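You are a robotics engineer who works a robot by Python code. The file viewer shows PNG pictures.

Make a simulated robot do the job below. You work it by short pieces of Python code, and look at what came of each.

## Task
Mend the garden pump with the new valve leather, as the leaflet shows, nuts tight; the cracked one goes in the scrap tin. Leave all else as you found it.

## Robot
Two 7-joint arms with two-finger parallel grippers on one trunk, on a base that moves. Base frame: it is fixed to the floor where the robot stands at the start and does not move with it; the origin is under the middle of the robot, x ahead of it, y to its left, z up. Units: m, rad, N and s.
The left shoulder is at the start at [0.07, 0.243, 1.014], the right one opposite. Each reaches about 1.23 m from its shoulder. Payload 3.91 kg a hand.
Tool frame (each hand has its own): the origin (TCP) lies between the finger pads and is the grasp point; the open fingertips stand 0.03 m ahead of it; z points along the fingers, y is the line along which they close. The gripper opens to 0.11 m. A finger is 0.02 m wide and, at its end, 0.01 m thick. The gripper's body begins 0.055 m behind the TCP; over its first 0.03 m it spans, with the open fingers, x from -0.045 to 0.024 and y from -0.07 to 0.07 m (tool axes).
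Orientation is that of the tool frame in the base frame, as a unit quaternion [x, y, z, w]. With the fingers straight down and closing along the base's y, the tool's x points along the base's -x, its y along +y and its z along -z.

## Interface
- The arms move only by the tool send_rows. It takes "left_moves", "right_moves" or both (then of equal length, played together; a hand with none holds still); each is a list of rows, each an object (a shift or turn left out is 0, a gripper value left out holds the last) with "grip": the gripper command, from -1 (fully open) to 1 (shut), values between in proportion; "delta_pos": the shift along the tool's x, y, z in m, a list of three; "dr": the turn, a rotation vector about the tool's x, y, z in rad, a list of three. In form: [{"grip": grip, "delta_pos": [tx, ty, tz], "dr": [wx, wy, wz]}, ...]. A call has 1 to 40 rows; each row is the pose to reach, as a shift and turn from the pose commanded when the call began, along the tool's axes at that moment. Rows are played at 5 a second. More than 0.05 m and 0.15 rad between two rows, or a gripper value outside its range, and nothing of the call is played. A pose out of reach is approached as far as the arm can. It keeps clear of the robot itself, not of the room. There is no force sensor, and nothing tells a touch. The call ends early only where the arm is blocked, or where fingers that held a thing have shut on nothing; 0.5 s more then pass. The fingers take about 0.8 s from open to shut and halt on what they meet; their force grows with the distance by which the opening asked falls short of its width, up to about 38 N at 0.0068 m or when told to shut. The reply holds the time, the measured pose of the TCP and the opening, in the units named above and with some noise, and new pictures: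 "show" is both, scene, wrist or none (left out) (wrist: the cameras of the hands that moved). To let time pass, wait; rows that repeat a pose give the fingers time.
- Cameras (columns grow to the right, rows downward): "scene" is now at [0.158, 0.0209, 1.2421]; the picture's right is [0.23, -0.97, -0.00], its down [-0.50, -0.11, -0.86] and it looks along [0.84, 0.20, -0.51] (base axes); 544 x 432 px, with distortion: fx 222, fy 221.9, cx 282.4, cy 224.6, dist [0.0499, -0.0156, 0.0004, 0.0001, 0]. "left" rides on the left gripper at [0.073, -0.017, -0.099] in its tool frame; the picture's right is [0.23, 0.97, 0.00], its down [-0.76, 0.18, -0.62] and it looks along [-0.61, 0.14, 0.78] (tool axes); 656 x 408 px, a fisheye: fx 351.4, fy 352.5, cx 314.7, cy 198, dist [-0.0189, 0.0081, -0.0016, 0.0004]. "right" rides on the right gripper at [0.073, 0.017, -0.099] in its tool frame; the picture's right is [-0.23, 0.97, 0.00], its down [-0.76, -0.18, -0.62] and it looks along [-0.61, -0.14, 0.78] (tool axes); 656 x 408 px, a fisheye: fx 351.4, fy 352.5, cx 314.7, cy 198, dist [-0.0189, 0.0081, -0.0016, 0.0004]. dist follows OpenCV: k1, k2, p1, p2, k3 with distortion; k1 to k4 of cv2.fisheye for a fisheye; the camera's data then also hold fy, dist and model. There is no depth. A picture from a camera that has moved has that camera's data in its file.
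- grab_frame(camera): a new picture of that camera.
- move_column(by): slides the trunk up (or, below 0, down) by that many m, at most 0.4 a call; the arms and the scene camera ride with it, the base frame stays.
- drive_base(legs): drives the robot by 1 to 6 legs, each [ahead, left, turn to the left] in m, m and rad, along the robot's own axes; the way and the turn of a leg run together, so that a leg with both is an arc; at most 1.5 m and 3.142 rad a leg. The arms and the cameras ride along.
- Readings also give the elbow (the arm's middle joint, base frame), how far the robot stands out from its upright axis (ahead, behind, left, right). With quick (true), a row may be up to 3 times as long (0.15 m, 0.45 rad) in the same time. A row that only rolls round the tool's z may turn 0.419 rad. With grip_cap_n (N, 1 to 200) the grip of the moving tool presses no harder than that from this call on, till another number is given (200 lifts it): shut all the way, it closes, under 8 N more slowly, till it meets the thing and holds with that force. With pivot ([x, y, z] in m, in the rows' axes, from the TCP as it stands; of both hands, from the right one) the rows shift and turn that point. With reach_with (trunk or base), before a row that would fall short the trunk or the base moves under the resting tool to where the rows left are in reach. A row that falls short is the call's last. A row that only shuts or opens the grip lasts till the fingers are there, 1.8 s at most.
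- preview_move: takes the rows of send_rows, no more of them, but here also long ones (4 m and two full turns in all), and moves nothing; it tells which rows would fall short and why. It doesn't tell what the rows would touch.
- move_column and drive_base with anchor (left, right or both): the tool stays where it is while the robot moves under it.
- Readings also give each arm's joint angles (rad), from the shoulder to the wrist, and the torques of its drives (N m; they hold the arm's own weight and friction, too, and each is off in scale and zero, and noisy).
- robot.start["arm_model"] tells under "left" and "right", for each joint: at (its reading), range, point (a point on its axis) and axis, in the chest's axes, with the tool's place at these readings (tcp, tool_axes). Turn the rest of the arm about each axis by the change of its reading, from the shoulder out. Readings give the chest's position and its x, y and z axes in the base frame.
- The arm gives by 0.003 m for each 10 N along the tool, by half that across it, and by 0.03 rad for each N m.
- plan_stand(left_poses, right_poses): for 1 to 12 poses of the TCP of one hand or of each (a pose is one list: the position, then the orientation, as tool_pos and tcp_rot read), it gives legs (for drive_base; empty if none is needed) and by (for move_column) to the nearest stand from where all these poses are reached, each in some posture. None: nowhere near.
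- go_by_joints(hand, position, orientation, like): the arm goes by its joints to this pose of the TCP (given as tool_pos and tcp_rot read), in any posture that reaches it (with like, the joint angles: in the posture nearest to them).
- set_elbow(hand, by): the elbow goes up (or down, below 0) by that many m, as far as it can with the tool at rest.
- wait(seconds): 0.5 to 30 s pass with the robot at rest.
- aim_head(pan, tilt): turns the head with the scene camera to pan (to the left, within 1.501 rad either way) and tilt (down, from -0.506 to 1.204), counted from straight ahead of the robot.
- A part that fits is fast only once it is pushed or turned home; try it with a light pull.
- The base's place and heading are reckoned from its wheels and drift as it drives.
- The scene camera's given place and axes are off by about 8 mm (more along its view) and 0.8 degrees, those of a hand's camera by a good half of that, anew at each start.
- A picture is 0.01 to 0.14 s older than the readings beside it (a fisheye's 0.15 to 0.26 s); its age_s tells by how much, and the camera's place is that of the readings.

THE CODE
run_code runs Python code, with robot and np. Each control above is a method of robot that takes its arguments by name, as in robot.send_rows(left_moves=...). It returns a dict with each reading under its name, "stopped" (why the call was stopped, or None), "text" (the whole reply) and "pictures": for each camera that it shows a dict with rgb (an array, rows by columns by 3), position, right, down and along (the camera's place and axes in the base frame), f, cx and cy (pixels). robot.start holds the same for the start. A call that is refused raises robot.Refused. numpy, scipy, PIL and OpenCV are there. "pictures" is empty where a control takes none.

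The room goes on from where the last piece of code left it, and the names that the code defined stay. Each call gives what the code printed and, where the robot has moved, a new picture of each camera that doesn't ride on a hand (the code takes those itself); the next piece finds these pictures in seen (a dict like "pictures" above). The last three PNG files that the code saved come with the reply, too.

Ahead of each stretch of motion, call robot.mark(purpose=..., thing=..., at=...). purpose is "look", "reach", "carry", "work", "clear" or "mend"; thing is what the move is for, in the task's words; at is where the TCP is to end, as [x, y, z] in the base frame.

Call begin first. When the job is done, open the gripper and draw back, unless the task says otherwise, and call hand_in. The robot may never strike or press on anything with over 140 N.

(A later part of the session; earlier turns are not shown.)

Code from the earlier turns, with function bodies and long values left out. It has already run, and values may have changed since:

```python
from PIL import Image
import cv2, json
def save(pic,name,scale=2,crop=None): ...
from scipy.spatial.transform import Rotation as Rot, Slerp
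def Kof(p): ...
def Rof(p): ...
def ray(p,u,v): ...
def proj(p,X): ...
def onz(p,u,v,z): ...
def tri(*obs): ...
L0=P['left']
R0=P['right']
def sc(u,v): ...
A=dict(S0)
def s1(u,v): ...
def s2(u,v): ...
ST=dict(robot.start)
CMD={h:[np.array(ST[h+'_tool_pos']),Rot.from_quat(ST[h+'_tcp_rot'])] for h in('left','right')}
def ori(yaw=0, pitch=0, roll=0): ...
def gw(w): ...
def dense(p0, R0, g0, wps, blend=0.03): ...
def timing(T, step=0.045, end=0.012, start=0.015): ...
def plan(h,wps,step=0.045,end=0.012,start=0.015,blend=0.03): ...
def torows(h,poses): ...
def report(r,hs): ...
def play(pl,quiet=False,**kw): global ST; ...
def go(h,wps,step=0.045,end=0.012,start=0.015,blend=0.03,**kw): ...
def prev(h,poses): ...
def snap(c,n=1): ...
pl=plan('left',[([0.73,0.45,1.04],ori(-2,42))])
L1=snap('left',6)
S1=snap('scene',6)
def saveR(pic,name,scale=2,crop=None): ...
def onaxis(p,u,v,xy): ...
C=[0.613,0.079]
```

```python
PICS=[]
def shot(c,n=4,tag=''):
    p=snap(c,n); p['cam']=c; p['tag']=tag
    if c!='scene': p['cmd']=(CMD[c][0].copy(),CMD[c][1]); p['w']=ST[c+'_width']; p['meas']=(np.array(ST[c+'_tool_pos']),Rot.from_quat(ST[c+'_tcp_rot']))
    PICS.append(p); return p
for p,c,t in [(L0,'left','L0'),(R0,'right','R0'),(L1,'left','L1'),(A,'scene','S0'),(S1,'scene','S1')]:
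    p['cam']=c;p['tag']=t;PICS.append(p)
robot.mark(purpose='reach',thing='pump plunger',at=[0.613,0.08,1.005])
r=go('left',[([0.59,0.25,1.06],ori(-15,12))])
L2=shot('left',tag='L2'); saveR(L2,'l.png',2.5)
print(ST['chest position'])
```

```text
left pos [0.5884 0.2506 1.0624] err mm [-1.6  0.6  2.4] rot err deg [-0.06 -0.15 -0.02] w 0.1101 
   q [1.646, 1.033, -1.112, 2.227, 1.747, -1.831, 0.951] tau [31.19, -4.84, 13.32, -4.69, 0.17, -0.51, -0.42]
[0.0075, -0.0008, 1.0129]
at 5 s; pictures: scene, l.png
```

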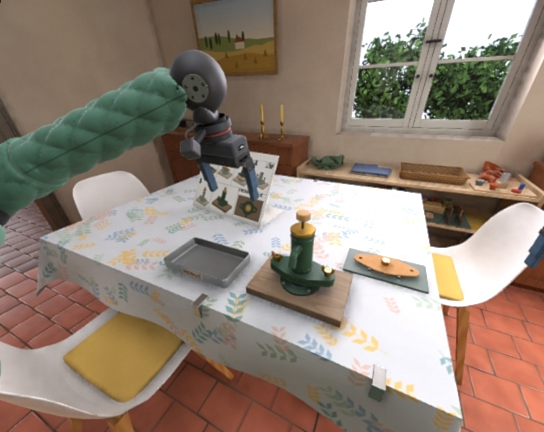

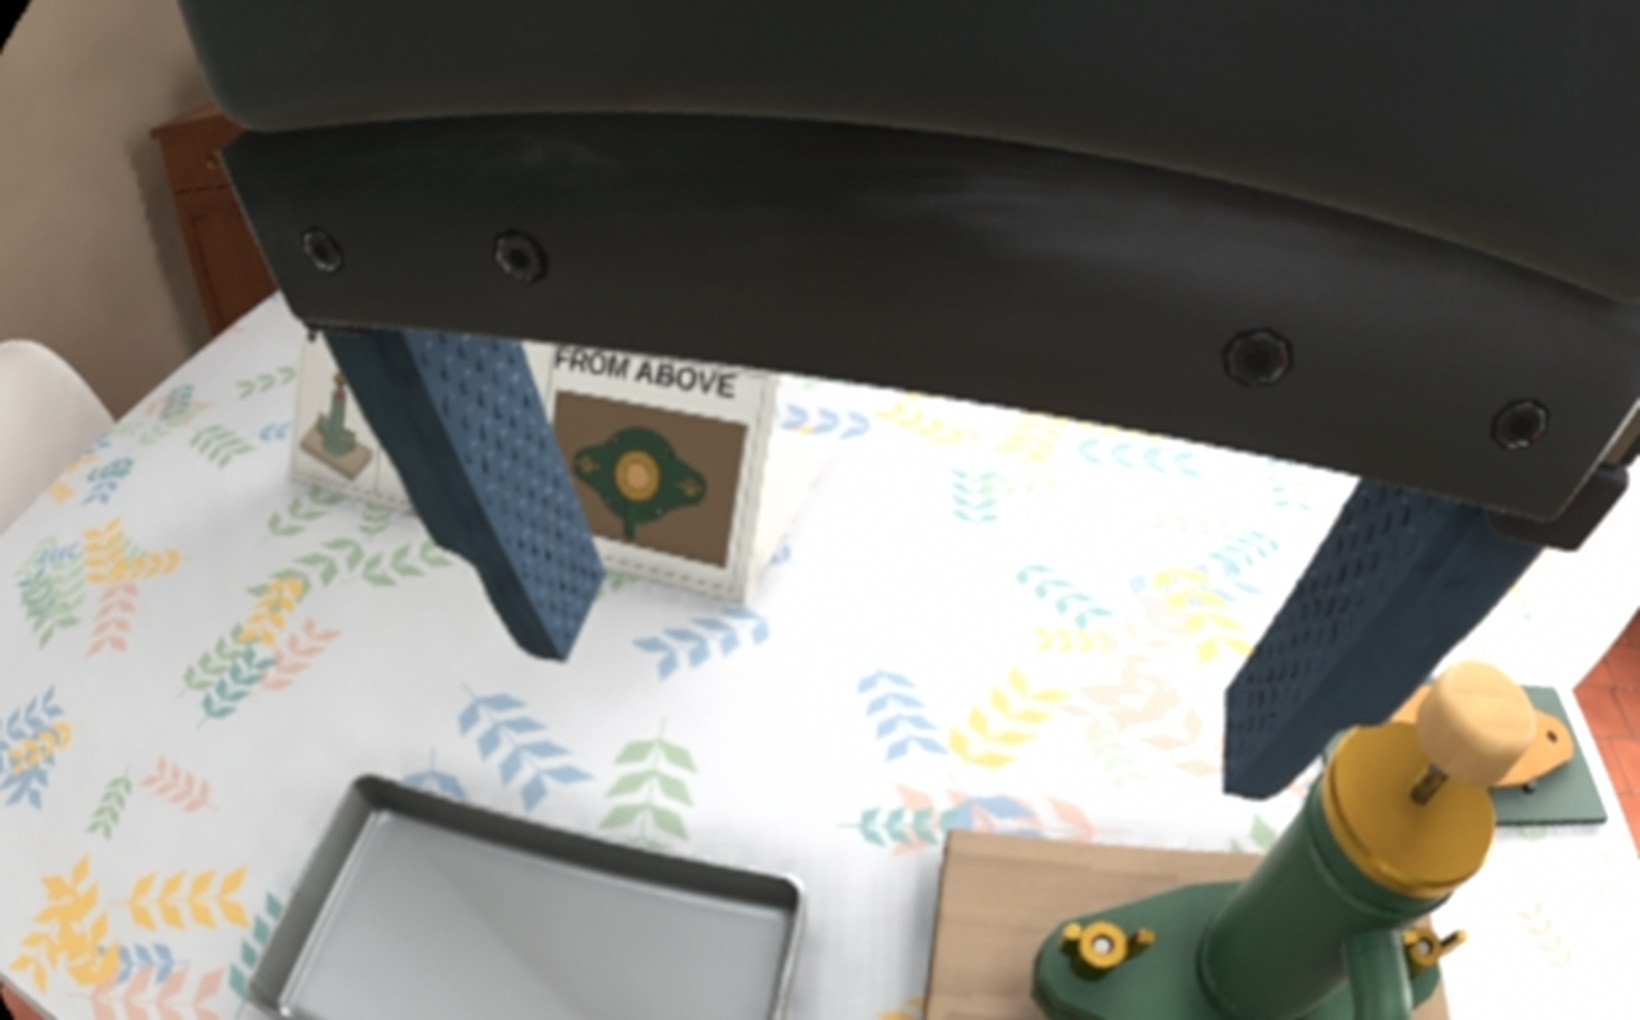

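```python
def rr(p,u,v,scale=2.5,crop=(0,0,656,408)):
    # pixel of a turned, enlarged picture -> raw pixel
    return (p,crop[2]-u/scale-0.5,crop[3]-v/scale-0.5)
print('knob top',tri(s1(630,135),rr(L2,1483,708)))
print('rod foot',tri(s1(625,288),rr(L2,1420,795)))
print('nutL',tri(s1(372,555),rr(L2,1102,944)))
print('nutR',tri(s1(877,700),rr(L2,1425,947)))
print('board',tri(s1(315,550),rr(L2,949,830)))
print('leaflet',tri((L0,348.5,117.5),rr(L2,745,603)))
```

```text
knob top (array([0.5987, 0.0817, 1.0028]), [0.0054, 0.0054])
rod foot (array([0.5975, 0.0809, 0.9642]), [0.0044, 0.0044])
nutL (array([0.6098, 0.1486, 0.8635]), [0.005, 0.005])
nutR (array([0.5838, 0.0128, 0.8624]), [0.005, 0.005])
board (array([0.6973, 0.1876, 0.7942]), [0.0003, 0.0003])
leaflet (array([0.8918, 0.2928, 0.7475]), [0.0028, 0.0028])
at 5 s; pictures: none, as the robot has not moved
```

```python
robot.mark(purpose='reach',thing='pump plunger',at=[0.6,0.08,1.005])
r=go('left',[([0.565,0.09,1.055],ori(-11,0),gw(0.075))])
L3=shot('left',tag='L3'); saveR(L3,'l.png',2.5); S3=shot('scene',tag='S3')
```

```text
left pos [0.5653 0.0894 1.0557] err mm [ 0.3 -0.6  0.7] rot err deg [ 0.11 -0.01  0.1 ] w 0.074 
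   q [1.831, 0.723, -1.351, 2.152, 1.95, -1.78, 1.304] tau [37.87, -4.45, 12.98, -8.06, 0.31, -0.69, -0.34]
at 7 s; pictures: scene, l.png
```

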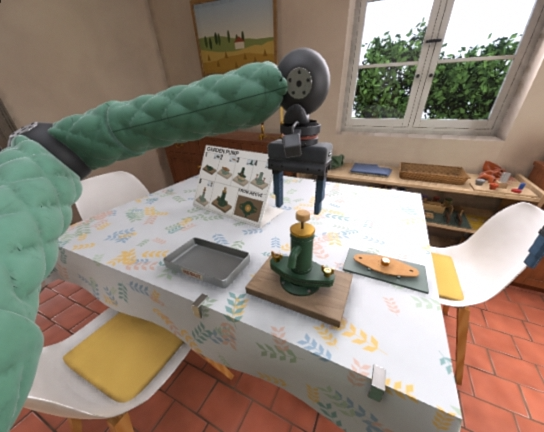

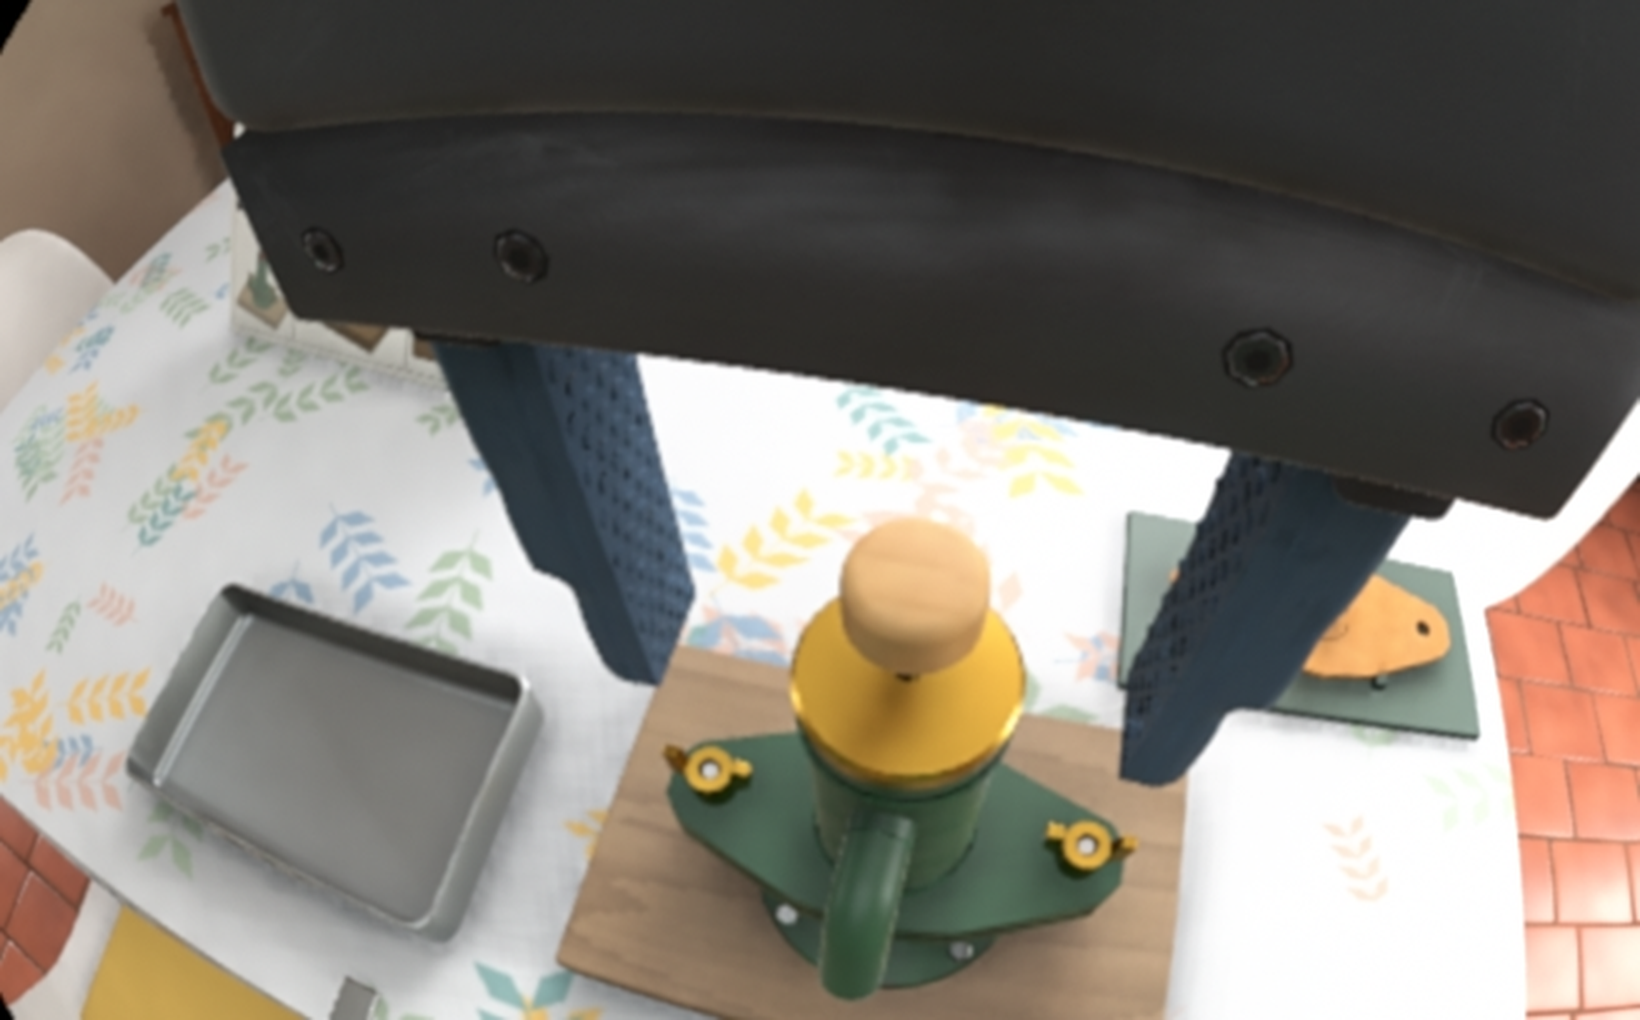

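```python
for p in (L2,L3):
    for nm in('cmd','meas'):
        t,Rm=p[nm]; print(nm,Rm.inv().apply(p['position']-t),Rm.inv().apply(p['right']),Rm.inv().apply(p['along']))
def crop(p,u,v,hw=20,scale=12,pts=None,gamma=1.0):
    u=int(round(u));v=int(round(v))
    im=Image.fromarray((255*(p['rgb']/255.)**gamma).astype(np.uint8)).crop((u-hw,v-hw,u+hw,v+hw)).resize((2*hw*scale,2*hw*scale),Image.BICUBIC)
    a=np.array(im)
    for k in range((u-hw)//5*5+5,u+hw,5):
        x=int((k-(u-hw)+.5)*scale); cv2.line(a,(x,0),(x,8),(255,0,0),1)
        if k%10==0: cv2.putText(a,str(k),(x-14,22),0,0.45,(255,0,0),1)
    for k in range((v-hw)//5*5+5,v+hw,5):
        y=int((k-(v-hw)+.5)*scale); cv2.line(a,(0,y),(8,y),(255,0,0),1)
        if k%10==0: cv2.putText(a,str(k),(10,y+5),0,0.45,(255,0,0),1)
    if pts is not None:
        for q in np.atleast_2d(pts): cv2.circle(a,(int(round((q[0]-(u-hw)+.5)*scale)),int(round((q[1]-(v-hw)+.5)*scale))),2,(255,0,255),-1)
    return a
def sheet(ims,name,cols=3):
    while len(ims)%cols: ims.append(np.zeros_like(ims[0]))
    Image.fromarray(np.vstack([np.hstack(ims[i:i+cols]) for i in range(0,len(ims),cols)])).save(name)
ims=[]
for p in (L2,L3):
    t,Rm=p['meas']
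    for s in(-1,1):
        q=proj(p,t+Rm.apply([[x,s*p['w']/2,0.03] for x in(-.01,.01)])); print(q)
        ims.append(crop(p,*q.mean(0),hw=40,scale=8,pts=q,gamma=0.7))
sheet(ims,'a.png',2)
```

```text
cmd [ 0.0748 -0.0183 -0.0988] [0.2255 0.9743 0.0009] [-0.6095  0.1403  0.7803]
meas [ 0.0733 -0.0185 -0.0963] [ 0.2258  0.9742 -0.0001] [-0.6073  0.1408  0.7819]
cmd [ 0.0717 -0.0189 -0.0982] [ 0.2326  0.9726 -0.0007] [-0.6055  0.1454  0.7824]
meas [ 0.0722 -0.0181 -0.0975] [0.2308 0.973  0.0013] [-0.6059  0.1428  0.7826]
[[189.0359 147.7328]
 [190.9506 106.137 ]]
[[426.7257 193.1589]
 [444.0524 158.3736]]
[[228.1414 150.6958]
 [233.2351 109.0091]]
[[390.9996 182.9128]
 [406.9248 146.153 ]]
at 7 s; pictures: a.png
```

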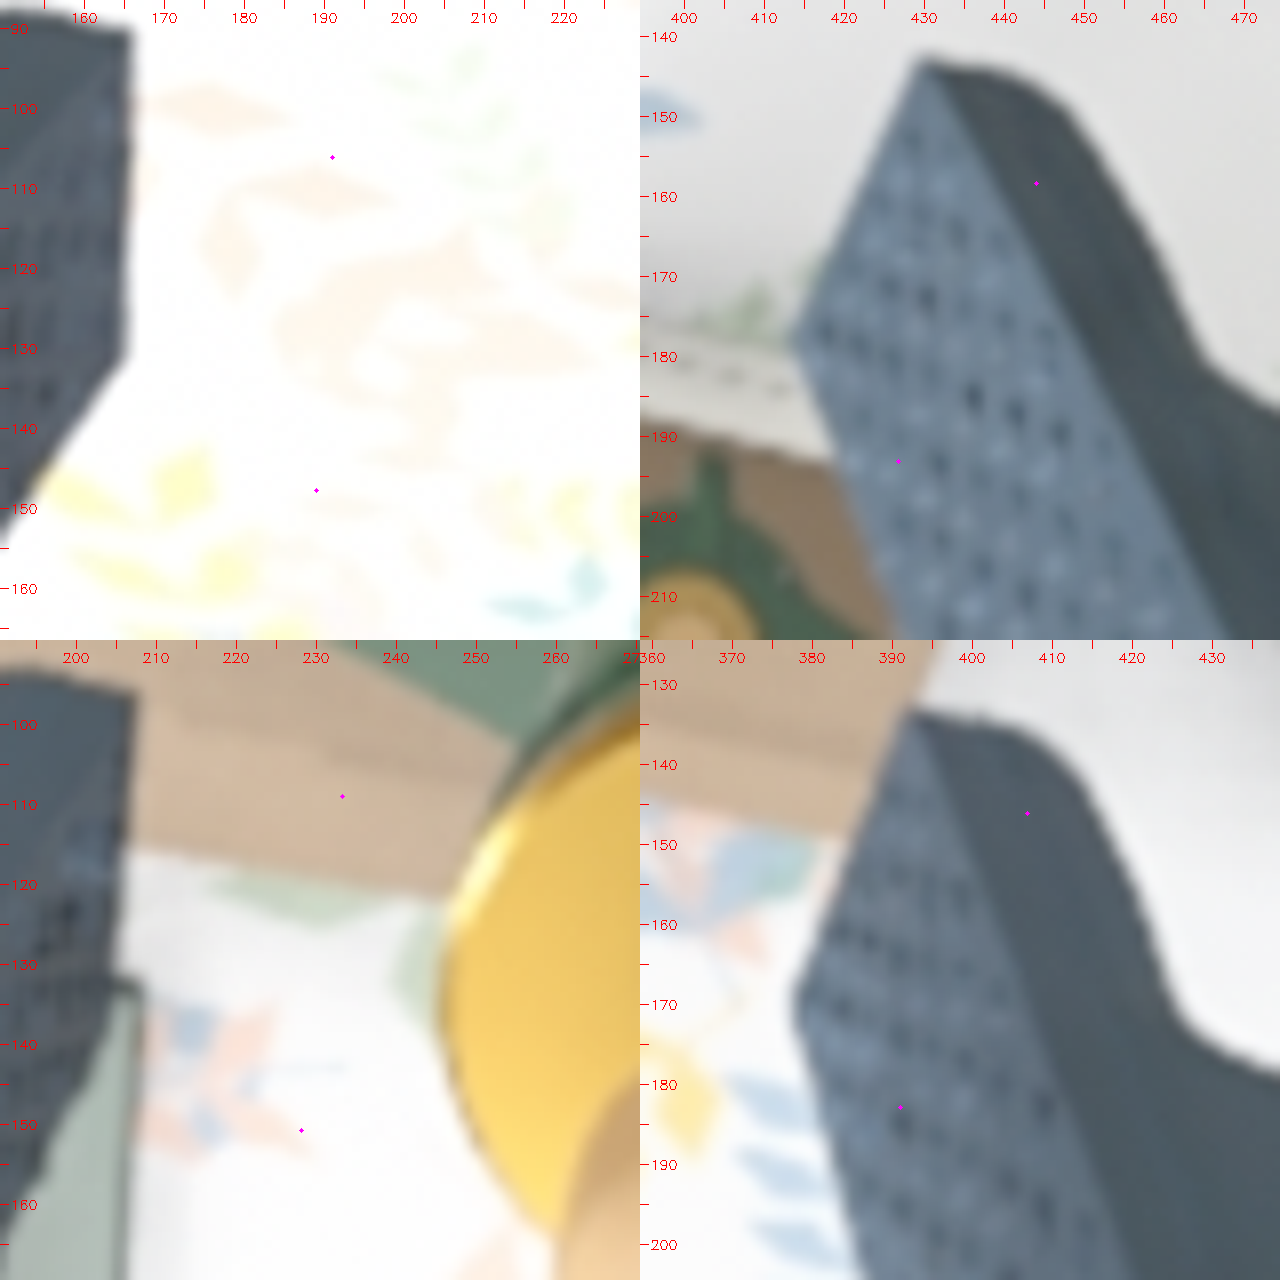

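```python
sheet([crop(R0,188,172,40,8,gamma=.7),crop(R0,438,120,40,8,gamma=.7)],'a.png',2)
X0,X1,Y0,Y1=0.38,1.25,-0.42,0.85
def ortho(p,z,res=0.001,box=None):
    x0,x1,y0,y1=box or (X0,X1,Y0,Y1)
    xs=np.arange(x1,x0,-res);ys=np.arange(y1,y0,-res)
    G=np.stack(np.meshgrid(xs,ys,indexing='ij'),-1); G=np.concatenate([G,np.full(G.shape[:2]+(1,),z)],-1)
    q=proj(p,G.reshape(-1,3)).reshape(G.shape[0],G.shape[1],2).astype(np.float32)
    return cv2.remap(p['rgb'],q[...,0],q[...,1],cv2.INTER_CUBIC),q
sheet([cv2.resize(ortho(p,0.765)[0],None,fx=.6,fy=.6) for p in (L0,L1,L2,L3,R0,S1)],'b.png',2)
```

```text
at 7 s; pictures: a.png, b.png
```

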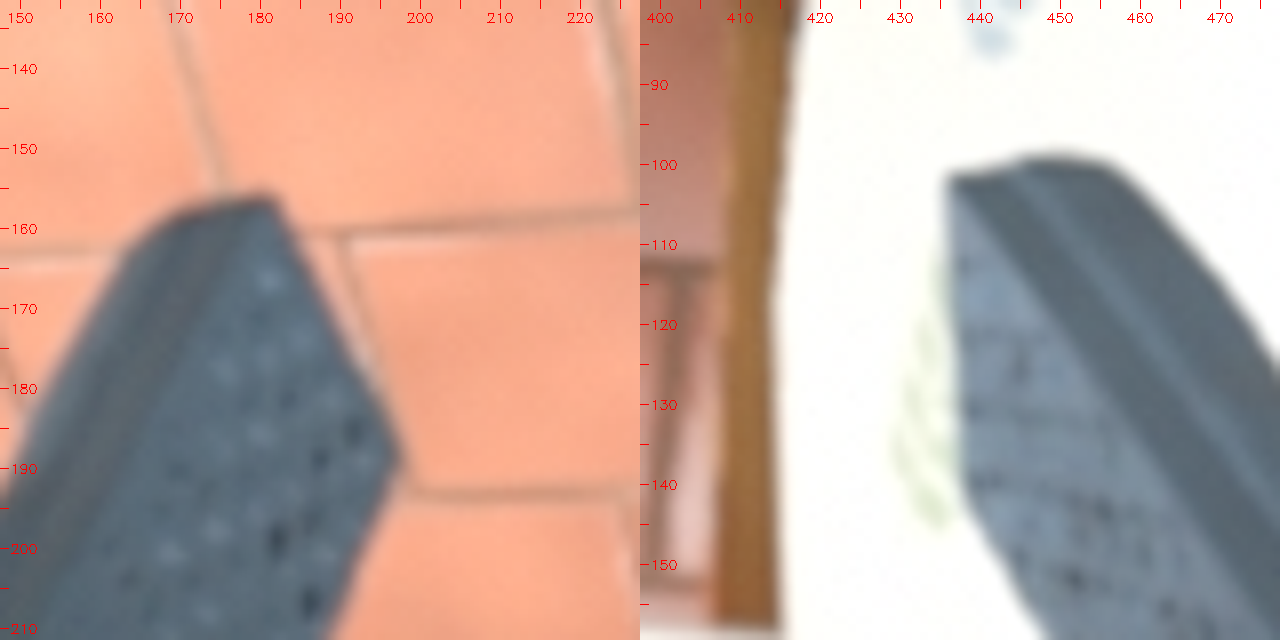

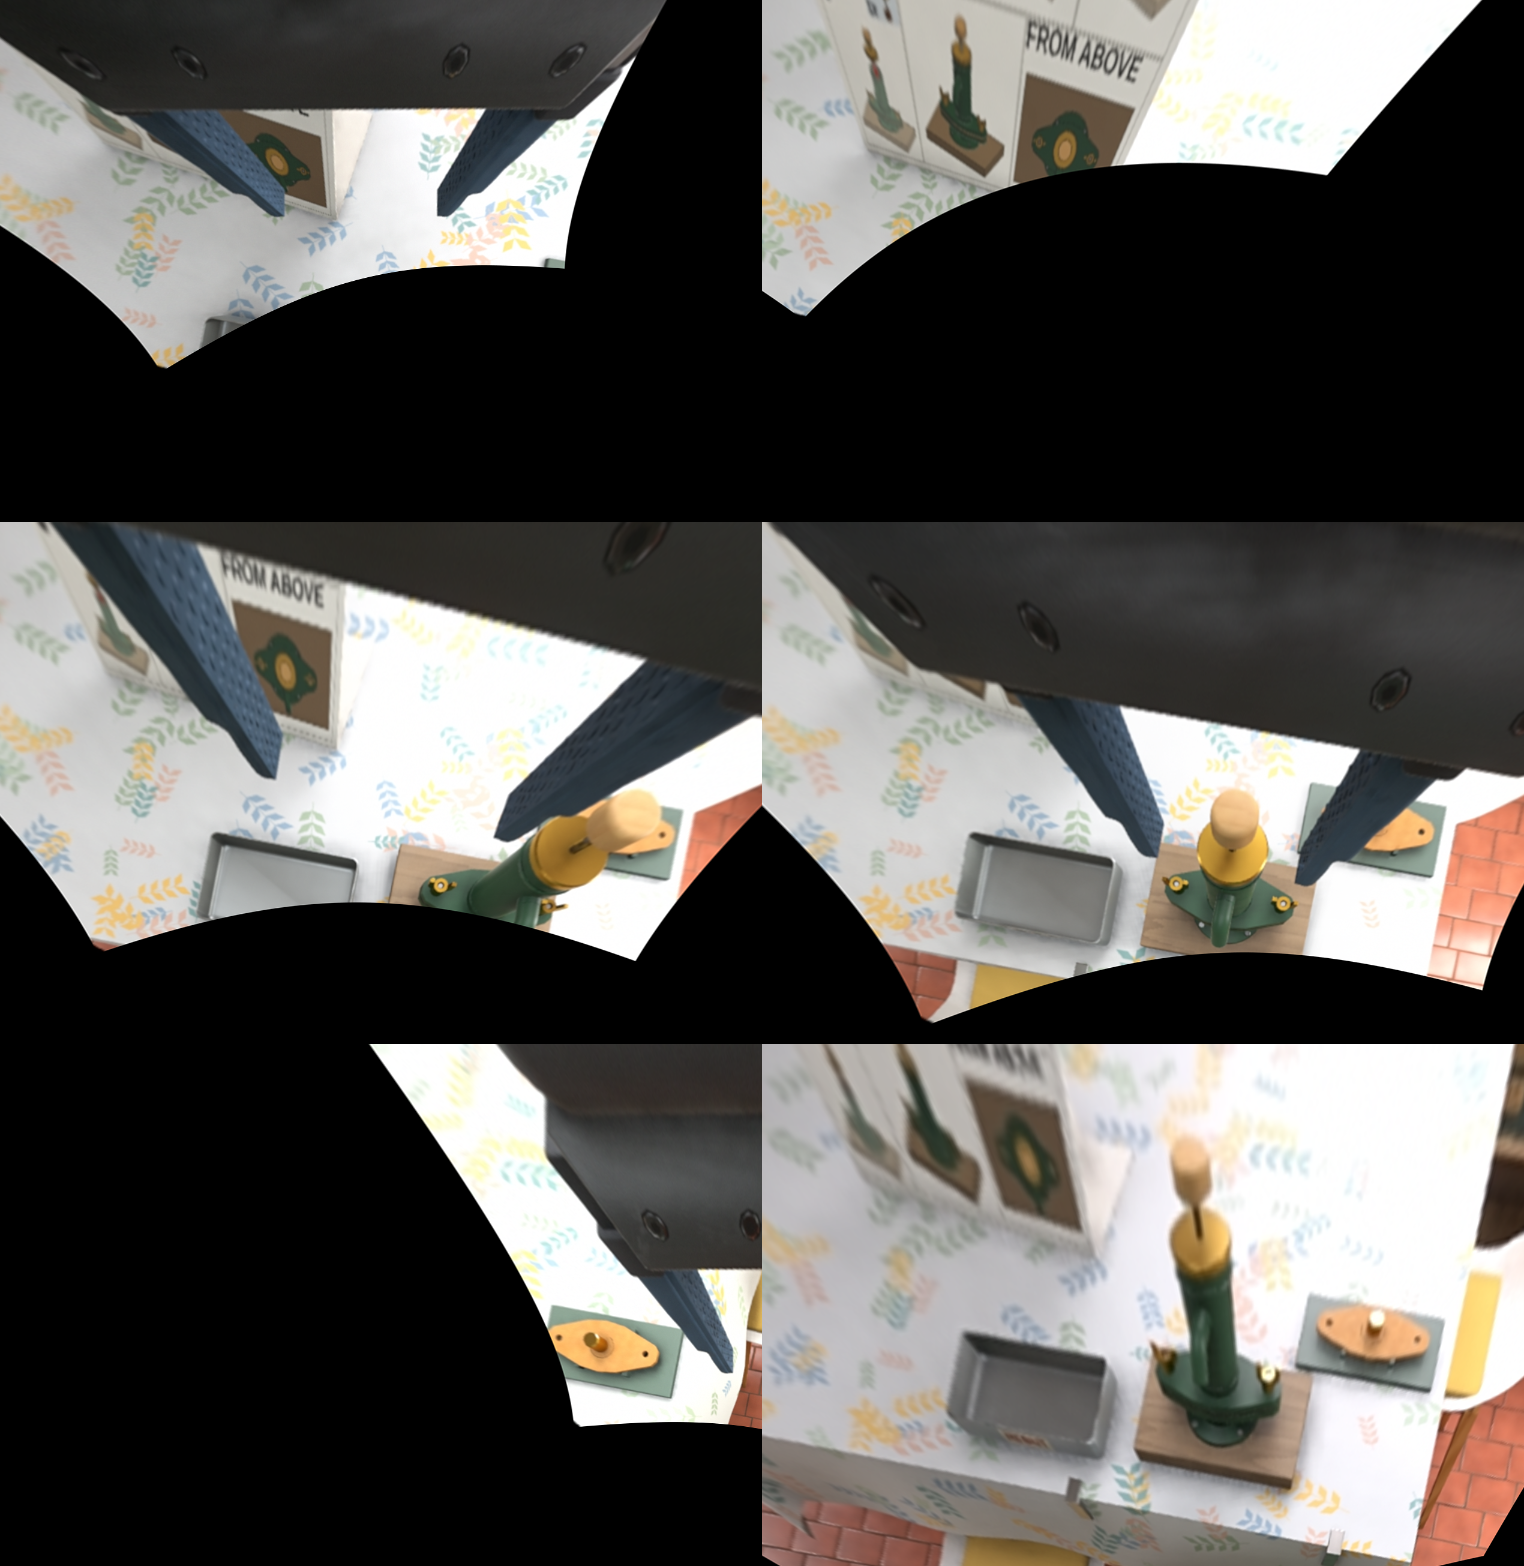

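```python
from scipy.optimize import least_squares
def nominal(c):
    s=1 if c=='left' else -1; a=np.radians(13.12); t=np.arccos(0.7818)
    right=np.array([s*np.sin(a),np.cos(a),0]); along=np.array([-np.sin(t)*np.cos(a),s*np.sin(t)*np.sin(a),np.cos(t)])
    return np.array([0.073,-s*0.017,-0.099]),Rot.from_matrix(np.stack([right,np.cross(along,right),along],1))
NOM={c:nominal(c) for c in('left','right')}
for p,h in((L0,'left'),(R0,'right')): p['meas']=(np.array(robot.start[h+'_tool_pos']),Rot.from_quat(robot.start[h+'_tcp_rot']));p['w']=0.11
L1['w']=0.11;L1['cmd']=(np.array([0.73,0.45,1.04]),ori(-2,42))
def toolpose(p):
    Rc=Rot.from_matrix(Rof(p))
    if p['cam']=='scene': return np.array(p['position']),Rc
    t,Rn=NOM[p['cam']]; Rt=Rc*Rn.inv(); L=[(p['position']-Rt.apply(t),Rt)]
    if 'meas' in p: L.append(p['meas'])
    return np.mean([l[0] for l in L],0),Rot.concatenate([l[1] for l in L]).mean()
MO={c:np.zeros(6) for c in('left','right','scene')}; ZT=0.765
def mount(c,m=None):
    m=MO[c] if m is None else m
    t,Rn=NOM[c] if c!='scene' else (np.zeros(3),Rot.identity())
    return t+m[:3],Rot.from_rotvec(m[3:])*Rn
def setpose(p,o,Rc):
    q=dict(p);M=Rc.as_matrix();q.update(position=o,right=M[:,0],down=M[:,1],along=M[:,2]);return q
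def cal(p,m=None,d=None):
    if 'tp' not in p: p['tp']=toolpose(p)
    t,Rt=p['tp']; d=p.get('d',np.zeros(6)) if d is None else d
    t=t+d[:3];Rt=Rot.from_rotvec(d[3:])*Rt; tm,Rm=mount(p['cam'],m)
    q=setpose(p,t+Rt.apply(tm),Rt*Rm); q['tool']=(t,Rt); return q
def intool(p,m=None): return setpose(p,*mount(p['cam'],m))
def clothmask(p):
    a=p['rgb'].astype(int); mx=a.max(2);mn=a.min(2)
    white=((mn>150)&(mx-mn<22)).astype(np.float32)
    k=21 if p['cam']!='scene' else 9
    m=(cv2.blur(white,(k,k))>0.06)&(mx>135)
    m=cv2.erode(m.astype(np.uint8),np.ones((7,7) if p['cam']!='scene' else (3,3),np.uint8),borderValue=0); return m
def feat(p):
    c=cal(p); o,q=ortho(c,ZT); m=cv2.remap(clothmask(p),q[...,0],q[...,1],cv2.INTER_NEAREST)
    keep=np.zeros(m.shape,np.uint8); f=lambda L:np.array([[(Y1-y)*1e3,(X1-x)*1e3] for x,y in L],np.int32)
    cv2.fillPoly(keep,[f([(0.42,-0.2),(1.25,-0.37),(1.25,0.85),(0.6,0.85)])],1)
    o=o.astype(np.float32); F=np.stack([o[...,0]-o[...,1],o[...,2]-o[...,1]],-1); F=cv2.GaussianBlur(F,(0,0),1.5)
    return F,m*keep,c
def match(fa,fb,sr,hw=28,grid=28):
    Fa,ma,ca=fa;Fb,mb,cb=fb;out=[];K=np.ones((2*hw+1,2*hw+1),np.uint8)
    ea=cv2.erode(ma,K,borderValue=0);eb=cv2.erode(mb,K,borderValue=0)
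    for i in range(hw+sr,Fa.shape[0]-hw-sr,grid):
        for j in range(hw+sr,Fa.shape[1]-hw-sr,grid):
            if not ea[i,j] or not eb[i-sr:i+sr,j-sr:j+sr].any(): continue
            T=Fa[i-hw:i+hw+1,j-hw:j+hw+1]
            if T[8:-8,8:-8].reshape(-1,2).std(0).max()<7: continue
            Rr=cv2.matchTemplate(Fb[i-hw-sr:i+hw+sr+1,j-hw-sr:j+hw+sr+1],T,cv2.TM_CCOEFF_NORMED)
            y,x=np.unravel_index(Rr.argmax(),Rr.shape)
            if Rr[y,x]<0.85 or not(0<y<2*sr and 0<x<2*sr) or not eb[i+y-sr,j+x-sr]: continue
            g=np.array([Rr[y+1,x]-Rr[y-1,x],Rr[y,x+1]-Rr[y,x-1]])/2; hxy=(Rr[y+1,x+1]+Rr[y-1,x-1]-Rr[y+1,x-1]-Rr[y-1,x+1])/4
            H=np.array([[Rr[y+1,x]+Rr[y-1,x]-2*Rr[y,x],hxy],[hxy,Rr[y,x+1]+Rr[y,x-1]-2*Rr[y,x]]])
            if np.linalg.eigvalsh(H).max()>-0.003: continue
            dy,dx=-np.linalg.solve(H,g)
            Xa=[X1-i*1e-3,Y1-j*1e-3,ZT];Xb=[X1-(i+y+dy-sr)*1e-3,Y1-(j+x+dx-sr)*1e-3,ZT]
            da=(np.array(Xa)-ca['position'])@Rof(ca);db=(np.array(Xb)-cb['position'])@Rof(cb)
            out.append(np.r_[da/np.linalg.norm(da),db/np.linalg.norm(db)])
    return np.array(out)
TIPS={'left':[([-.01,-.055,.03],(165.7,131.5)),([.01,-.055,.03],(166.3,90.0)),([-.01,.055,.03],(413.3,178.3)),([.01,.055,.03],(429.6,142.3)),([.01,-.037,.03],(207.8,95.8)),([-.01,.037,.03],(377.4,169.7)),([.01,.037,.03],(392.0,132.8))],
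 'right':[([.01,-.055,.03],(181.6,155.5)),([-.01,-.055,.03],(198.2,189.0)),([.01,.055,.03],(435.7,101.0)),([-.01,.055,.03],(437.8,140.5))]}
REF={'left':L0,'right':R0}
MM={}
def domatch(ps,sr,only=None):
    F=[feat(p) for p in ps]
    for i in range(len(ps)):
        for j in range(i+1,len(ps)):
            if only and ps[i]['tag'] not in only and ps[j]['tag'] not in only: continue
            m=match(F[i],F[j],sr)
            if len(m): MM[ps[i]['tag'],ps[j]['tag']]=m
TR={}  # hand-marked tracks: name -> {tag:(u,v)}
def bundle(ps,verbose=True):
    global ZT
    cams=['left','right','scene'];ix={p['tag']:i for i,p in enumerate(ps)}
    trk=[]
    for n,ob in TR.items():
        L=[(ix[t],ray(ps[ix[t]],*uv)[1]@Rof(ps[ix[t]])) for t,uv in ob.items() if t in ix]
        if len(L)>1: trk.append((n,L))
    def res(x,split=False):
        zt=x[0];mo={c:x[1+6*k:7+6*k] for k,c in enumerate(cams)};D=x[19:].reshape(-1,6)
        cs=[cal(p,mo[p['cam']],D[i]) for i,p in enumerate(ps)];O=[c['position'] for c in cs];M=[Rof(c) for c in cs];r1=[]
        for (a,b),m in MM.items():
            if a not in ix or b not in ix: continue
            i,j=ix[a],ix[b];da=m[:,:3]@M[i].T;db=m[:,3:]@M[j].T
            ta=(zt-O[i][2])/da[:,2];tb=(zt-O[j][2])/db[:,2]
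            e=(O[i]+da*ta[:,None]-O[j]-db*tb[:,None])[:,:2]
            sg=np.hypot(ta/ps[i]['f']/abs(da[:,2])**.7,tb/ps[j]['f']/abs(db[:,2])**.7)
            r1.append((e/sg[:,None]/0.4).ravel())
        r1=np.concatenate(r1)
        r2=np.concatenate([(proj(intool(REF[c],mo[c]),[t[0] for t in TIPS[c]])-[t[1] for t in TIPS[c]]).ravel()/0.6 for c in TIPS])
        r3=np.r_[mo['left']/([.005]*3+[.008]*3),mo['right']/([.005]*3+[.008]*3),mo['scene']/([.01]*3+[.014]*3),(D/([.0006]*3+[.0015]*3)).ravel()]
        r4=[np.zeros(0)];XX={}
        for n,L in trk:
            Am=np.zeros((3,3));b=np.zeros(3);ds=[(O[i],M[i]@d,ps[i]['f']) for i,d in L]
            for o,d,f in ds:
                Q=(np.eye(3)-np.outer(d,d))*(1 if f>300 else .1);Am+=Q;b+=Q@o
            X=np.linalg.solve(Am,b);e=[np.cross(X-o,d)/np.linalg.norm(X-o)*f/0.4 for o,d,f in ds];r4+=e;XX[n]=(X,np.round(np.linalg.norm(e,axis=1)*.4,1))
        if split: return r1,r2,r3,XX
        return np.r_[np.sign(r1)*np.sqrt(2*np.log1p(r1**2/2)),r2,r3,np.concatenate(r4)]
    x0=np.r_[ZT,MO['left'],MO['right'],MO['scene'],np.concatenate([p.get('d',np.zeros(6)) for p in ps])]
    s=least_squares(res,x0,x_scale=1e-3,max_nfev=30);x=s.x;ZT=x[0]
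    for k,c in enumerate(cams): MO[c]=x[1+6*k:7+6*k]
    for i,p in enumerate(ps): p['d']=x[19+6*i:25+6*i]
    r1,r2,r3,XX=res(x,True); sd=np.sqrt(np.diag(np.linalg.inv(s.jac.T@s.jac)))
    print('ZT',ZT,sd[0],'n',len(r1)//2,'med',np.median(abs(r1))*.4,'tips',np.round(r2*.6,1))
    for k,c in enumerate(cams): print(c,np.round(MO[c]*1e3,1),'+-',np.round(sd[1+6*k:7+6*k]*1e3,1))
    if verbose:
        for p in ps: print(p['tag'],np.round(p['d']*1e3,1))
    for n in XX: print(n,*XX[n])
BP=[L0,L1,L2,L3,R0,S1]
domatch(BP,30); print({k:len(v) for k,v in MM.items()}); bundle(BP)
MM.clear();domatch(BP,6); bundle(BP)
```

```text
{('L0', 'L1'): 5, ('L0', 'L2'): 34, ('L0', 'L3'): 27, ('L0', 'R0'): 3, ('L0', 'S1'): 1, ('L1', 'L2'): 18, ('L1', 'L3'): 10, ('L1', 'S1'): 2, ('L2', 'L3'): 43, ('L2', 'S1'): 10, ('L3', 'S1'): 8, ('R0', 'S1'): 1}
ZT 0.7512791166978745 0.0009481817534326416 n 162 med 0.04720740900244991 tips [-0.2  1.1  0.1 -0.9 -0.2  0.7  0.7 -0.7  1.3 -0.5 -1.3  1.5 -0.4 -1.1 -0.4 -1.   0.7  0.6 -0.3 -1.1  0.   1.6]
left [-6.5  7.6  4.4 -9.   0.1 -1.1] +- [0.3 0.3 0.3 1.4 2.1 1.5]
right [-2.2  2.3  2.7 -3.4 -1.8  2.8] +- [0.6 0.6 0.5 3.5 4.3 2.3]
scene [-0.2 10.  -1.3  1.4 -7.7  1.8] +- [5.  3.9 2.7 4.5 5.2 2.2]
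L0 [ 0.5 -0.4 -0.  -1.2 -0.2  0.7]
L1 [-0.6 -0.1  0.4 -0.8  0.2  0. ]
L2 [ 0.3  0.3 -0.2  0.5 -0.1  0.1]
L3 [-0.1  0.2  0.   1.3  0.2 -0.6]
R0 [-0.1 -0.  -0.1 -0.3  0.2  0.2]
S1 [-0.  -0.  -0.   0.1 -0.   0.1]
ZT 0.7515928605156649 0.000850907589761524 n 171 med 0.03932235435472579 tips [-0.2  1.1  0.1 -0.9 -0.2  0.7  0.7 -0.7  1.3 -0.5 -1.3  1.5 -0.4 -1.1 -0.4 -1.   0.7  0.6 -0.3 -1.1  0.   1.6]
left [-6.4  7.6  4.5 -9.  -0.8 -1.1] +- [0.3 0.2 0.3 1.3 2.2 1.4]
right [-1.9  2.4  2.9 -3.  -4.   2.9] +- [0.5 0.6 0.5 3.3 3.5 2.1]
scene [ 0.4  9.9 -0.9  2.2 -8.2  1.4] +- [4.8 3.5 2.5 4.1 4.9 2.1]
L0 [ 0.5 -0.5  0.1 -1.3 -0.4  1. ]
L1 [-0.7 -0.1  0.4 -0.9  0.2 -0.1]
L2 [ 0.4  0.4 -0.4  0.6 -0.1  0.1]
L3 [-0.1  0.3  0.   1.4  0.3 -0.6]
R0 [-0.1 -0.1 -0.1 -0.3  0.2  0.2]
S1 [-0.  -0.  -0.   0.1 -0.   0.1]
at 7 s; pictures: none, as the robot has not moved
```

```python
for c in TIPS:
    for t in TIPS[c]: t[0][0]=np.sign(t[0][0])*0.0095
for t in TIPS['left'][4:]: t[0][1]=np.sign(t[0][1])*0.0374
bundle(BP,False)
sheet([crop(L2,214,29,26,12),crop(L2,82,29,26,12),crop(L3,372,99,26,12),crop(L3,220,69,26,12)],'a.png',2)
sheet([crop(L2,85,95,60,6),crop(L3,291,145,60,6)],'b.png',2)
```

```text
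ZT 0.7516079140011533 0.0008516720794471872 n 171 med 0.037935287531730214 tips [-0.1 -0.3  0.1 -0.1 -0.  -0.4  0.   0.   0.3  0.1 -0.2  0.5 -0.1 -0.1 -0.1 -0.1  0.1 -0.2 -0.1 -0.2  0.1  0.5]
left [-6.6  7.6  4.2 -8.7  0.4 -1.7] +- [0.3 0.2 0.3 1.3 2.2 1.4]
right [-2.2  2.2  2.9 -4.1 -2.5  2.5] +- [0.5 0.6 0.5 3.3 3.5 2.1]
scene [ 0.4  9.5 -1.   1.6 -8.4  1.2] +- [4.8 3.5 2.5 4.1 4.9 2.1]
at 7 s; pictures: a.png, b.png
```

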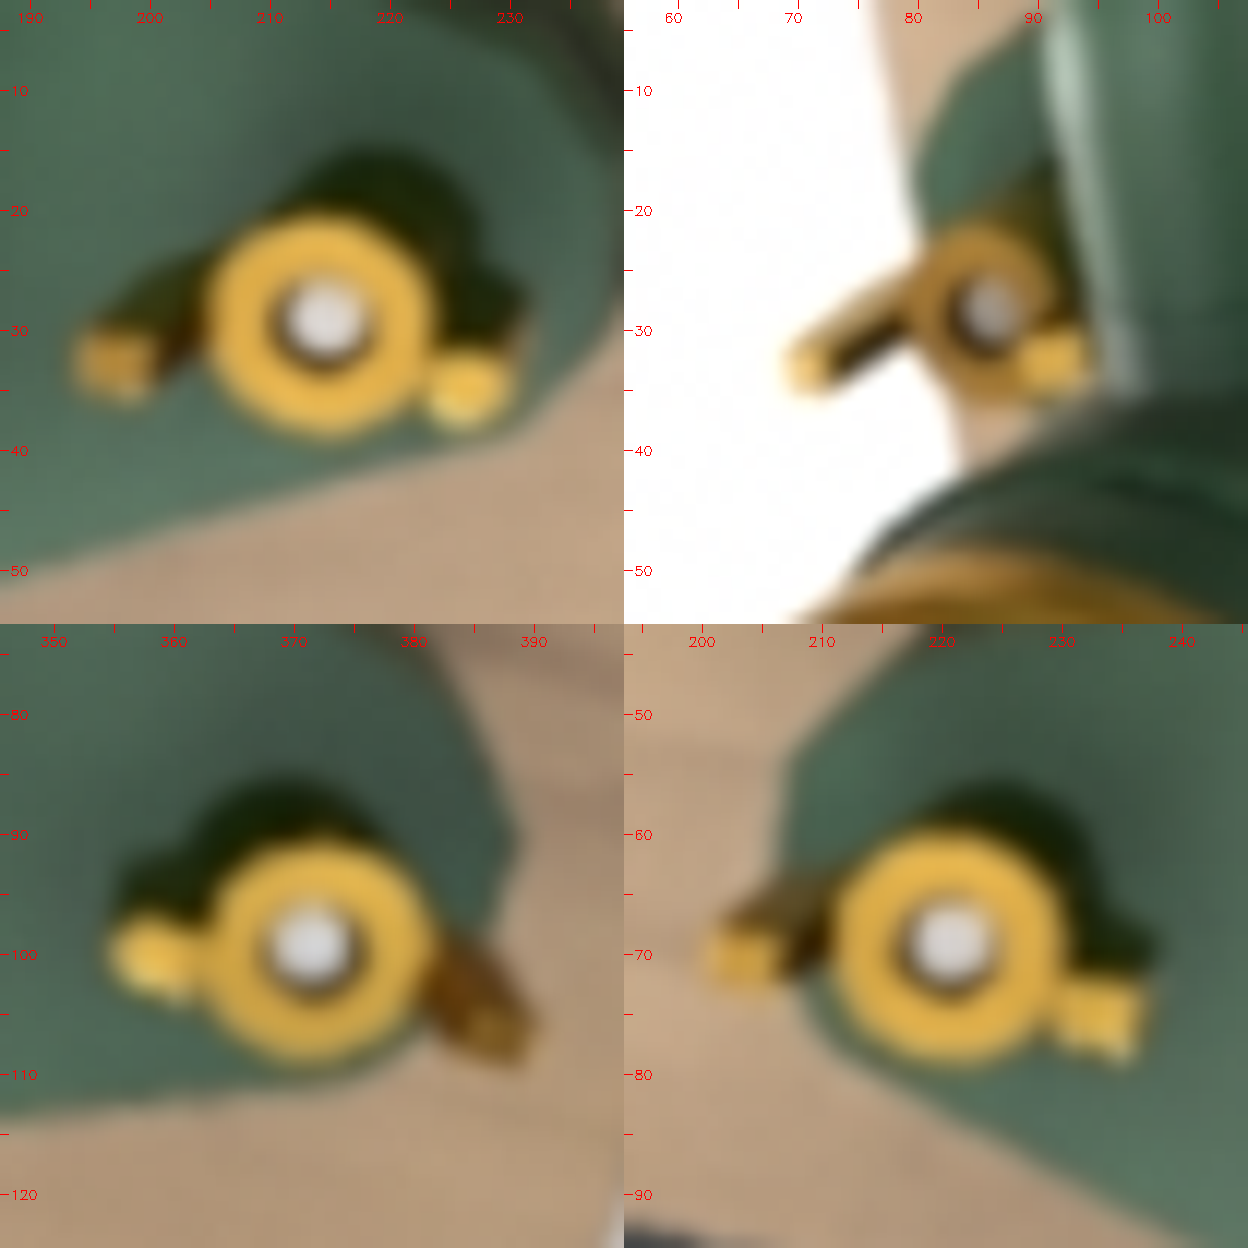

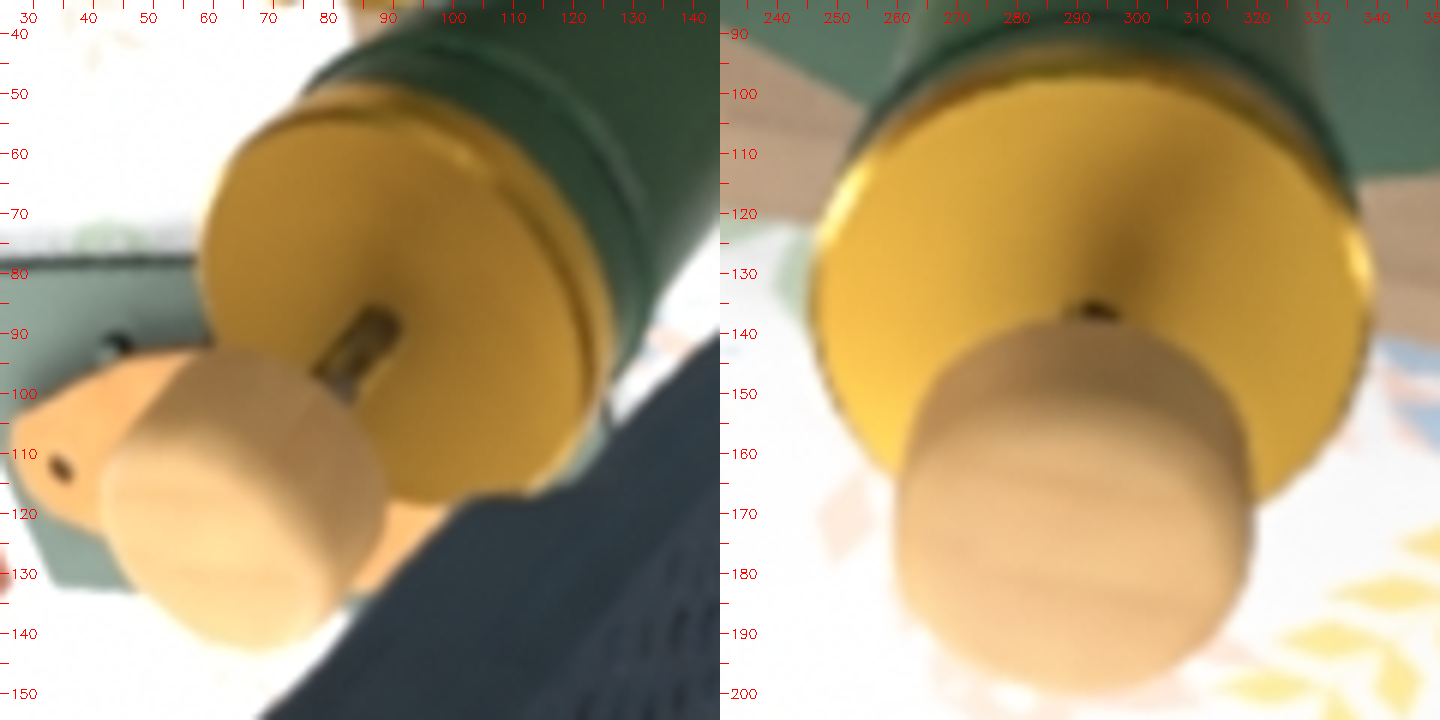

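```python
TR.update(studL={'L2':(214.7,28.9),'L3':(371.4,99.2)},studR={'L2':(86.2,28.3),'L3':(220.7,69.0)},
 hubL={'L2':(214.3,29.5),'L3':(371.8,99.7)},hubR={'L2':(85.5,28.8),'L3':(220.4,69.5),'S1':s1(877,703)[1:]},
 newholeR={'L2':(34.6,112.4),'R0':(569.2,113.8),'L3':rr(L3,1423,628)[1:],'S1':sc(1046,563)[1:]})
bundle(BP,False)
c2,c3,cS=cal(L2),cal(L3),cal(S1)
for n,a,b in [('wL in',(197,33),(357.8,100.3)),('wL out',(226.5,35),(387,106.5)),('wR out',(70.8,33),(203.3,70.8)),('wR in',(91.3,32.8),(233.8,75.2)),('knob top',(60.5,124.5),(289,176)),('rod',(87.5,89.3),(292.5,139.5))]: print(n,tri((c2,*a),(c3,*b)))
print('board',tri((c2,*rr(L2,949,830)[1:]),(c3,*rr(L3,678,646)[1:])),tri((cS,*s1(55,878)[1:]),(c3,*rr(L3,557,959)[1:])))
def circ(c,z,r,n=36):
    a=np.linspace(0,2*np.pi,n,endpoint=False); return np.stack([c[0]+r*np.cos(a),c[1]+r*np.sin(a),np.full(n,z)],1)
```

```text
ZT 0.7515027002284297 0.0008230265503863558 n 171 med 0.04031606242681249 tips [-0.1 -0.3  0.1 -0.1  0.  -0.4  0.   0.   0.3  0.2 -0.2  0.5 -0.1 -0.1 -0.1 -0.1  0.1 -0.2 -0.1 -0.2  0.1  0.5]
left [-6.6  7.6  4.2 -8.7  0.5 -1.5] +- [0.3 0.2 0.3 1.3 2.1 1.3]
right [-2.2  2.2  2.9 -3.8 -2.4  2.6] +- [0.5 0.6 0.5 3.2 3.5 2.1]
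scene [ 2.  11.5 -0.7  3.4 -9.9  1.9] +- [2.9 2.5 2.  3.3 3.5 2. ]
studL [0.6236 0.1549 0.8409] [0.  0.1]
studR [0.5965 0.0133 0.8409] [0.1 0.1]
hubL [0.6235 0.155  0.8426] [0.1 0.1]
hubR [0.5964 0.0135 0.8425] [0.1 0.2 0.2]
newholeR [ 0.7337 -0.2273  0.771 ] [0.2 0.1 0.2 0.3]
wL in (array([0.622 , 0.1405, 0.8498]), [0.0, 0.0])
wL out (array([0.6264, 0.1686, 0.8509]), [0.0005, 0.0005])
wR out (array([ 0.594 , -0.0007,  0.8508]), [0.0004, 0.0004])
wR in (array([0.599 , 0.028 , 0.8531]), [0.0001, 0.0001])
knob top (array([0.6101, 0.0845, 0.991 ]), [0.0001, 0.0001])
rod (array([0.6095, 0.0847, 0.9511]), [0.0, 0.0])
board (array([0.7194, 0.1941, 0.7711]), [0.0005, 0.0005]) (array([0.5536, 0.2278, 0.7726]), [0.0003, 0.0003])
at 7 s; pictures: none, as the robot has not moved
```

```python
SL=np.array([0.6236,0.1549]);SR=np.array([0.5965,0.0134]);C=(SL+SR)/2
def ov(p,X,ctr,hw,scale,gamma=.7,flip=False):
    c=cal(p); q=proj(c,ctr)[0]; a=crop(p,q[0],q[1],hw,scale,None if X is None else proj(c,X),gamma)
    return a[::-1,::-1] if flip else a
X=np.vstack([circ(C,0.988,0.017),circ(C,0.974,0.017),circ(C,0.946,0.031),circ(C,0.940,0.031),circ(C,0.826,0.03),circ(SL,0.826,0.009,12),circ(SR,0.826,0.009,12),circ(SL,0.8426,0.009,12),circ(SR,0.8426,0.009,12)])
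sheet([ov(L2,X,[*C,0.95],70,6),ov(L3,X,[*C,0.95],70,6),ov(S1,X,[*C,0.92],42,10),ov(L2,X,[0.62,0.13,0.84],70,6)],'a.png',2)
```

```text
at 7 s; pictures: a.png
```

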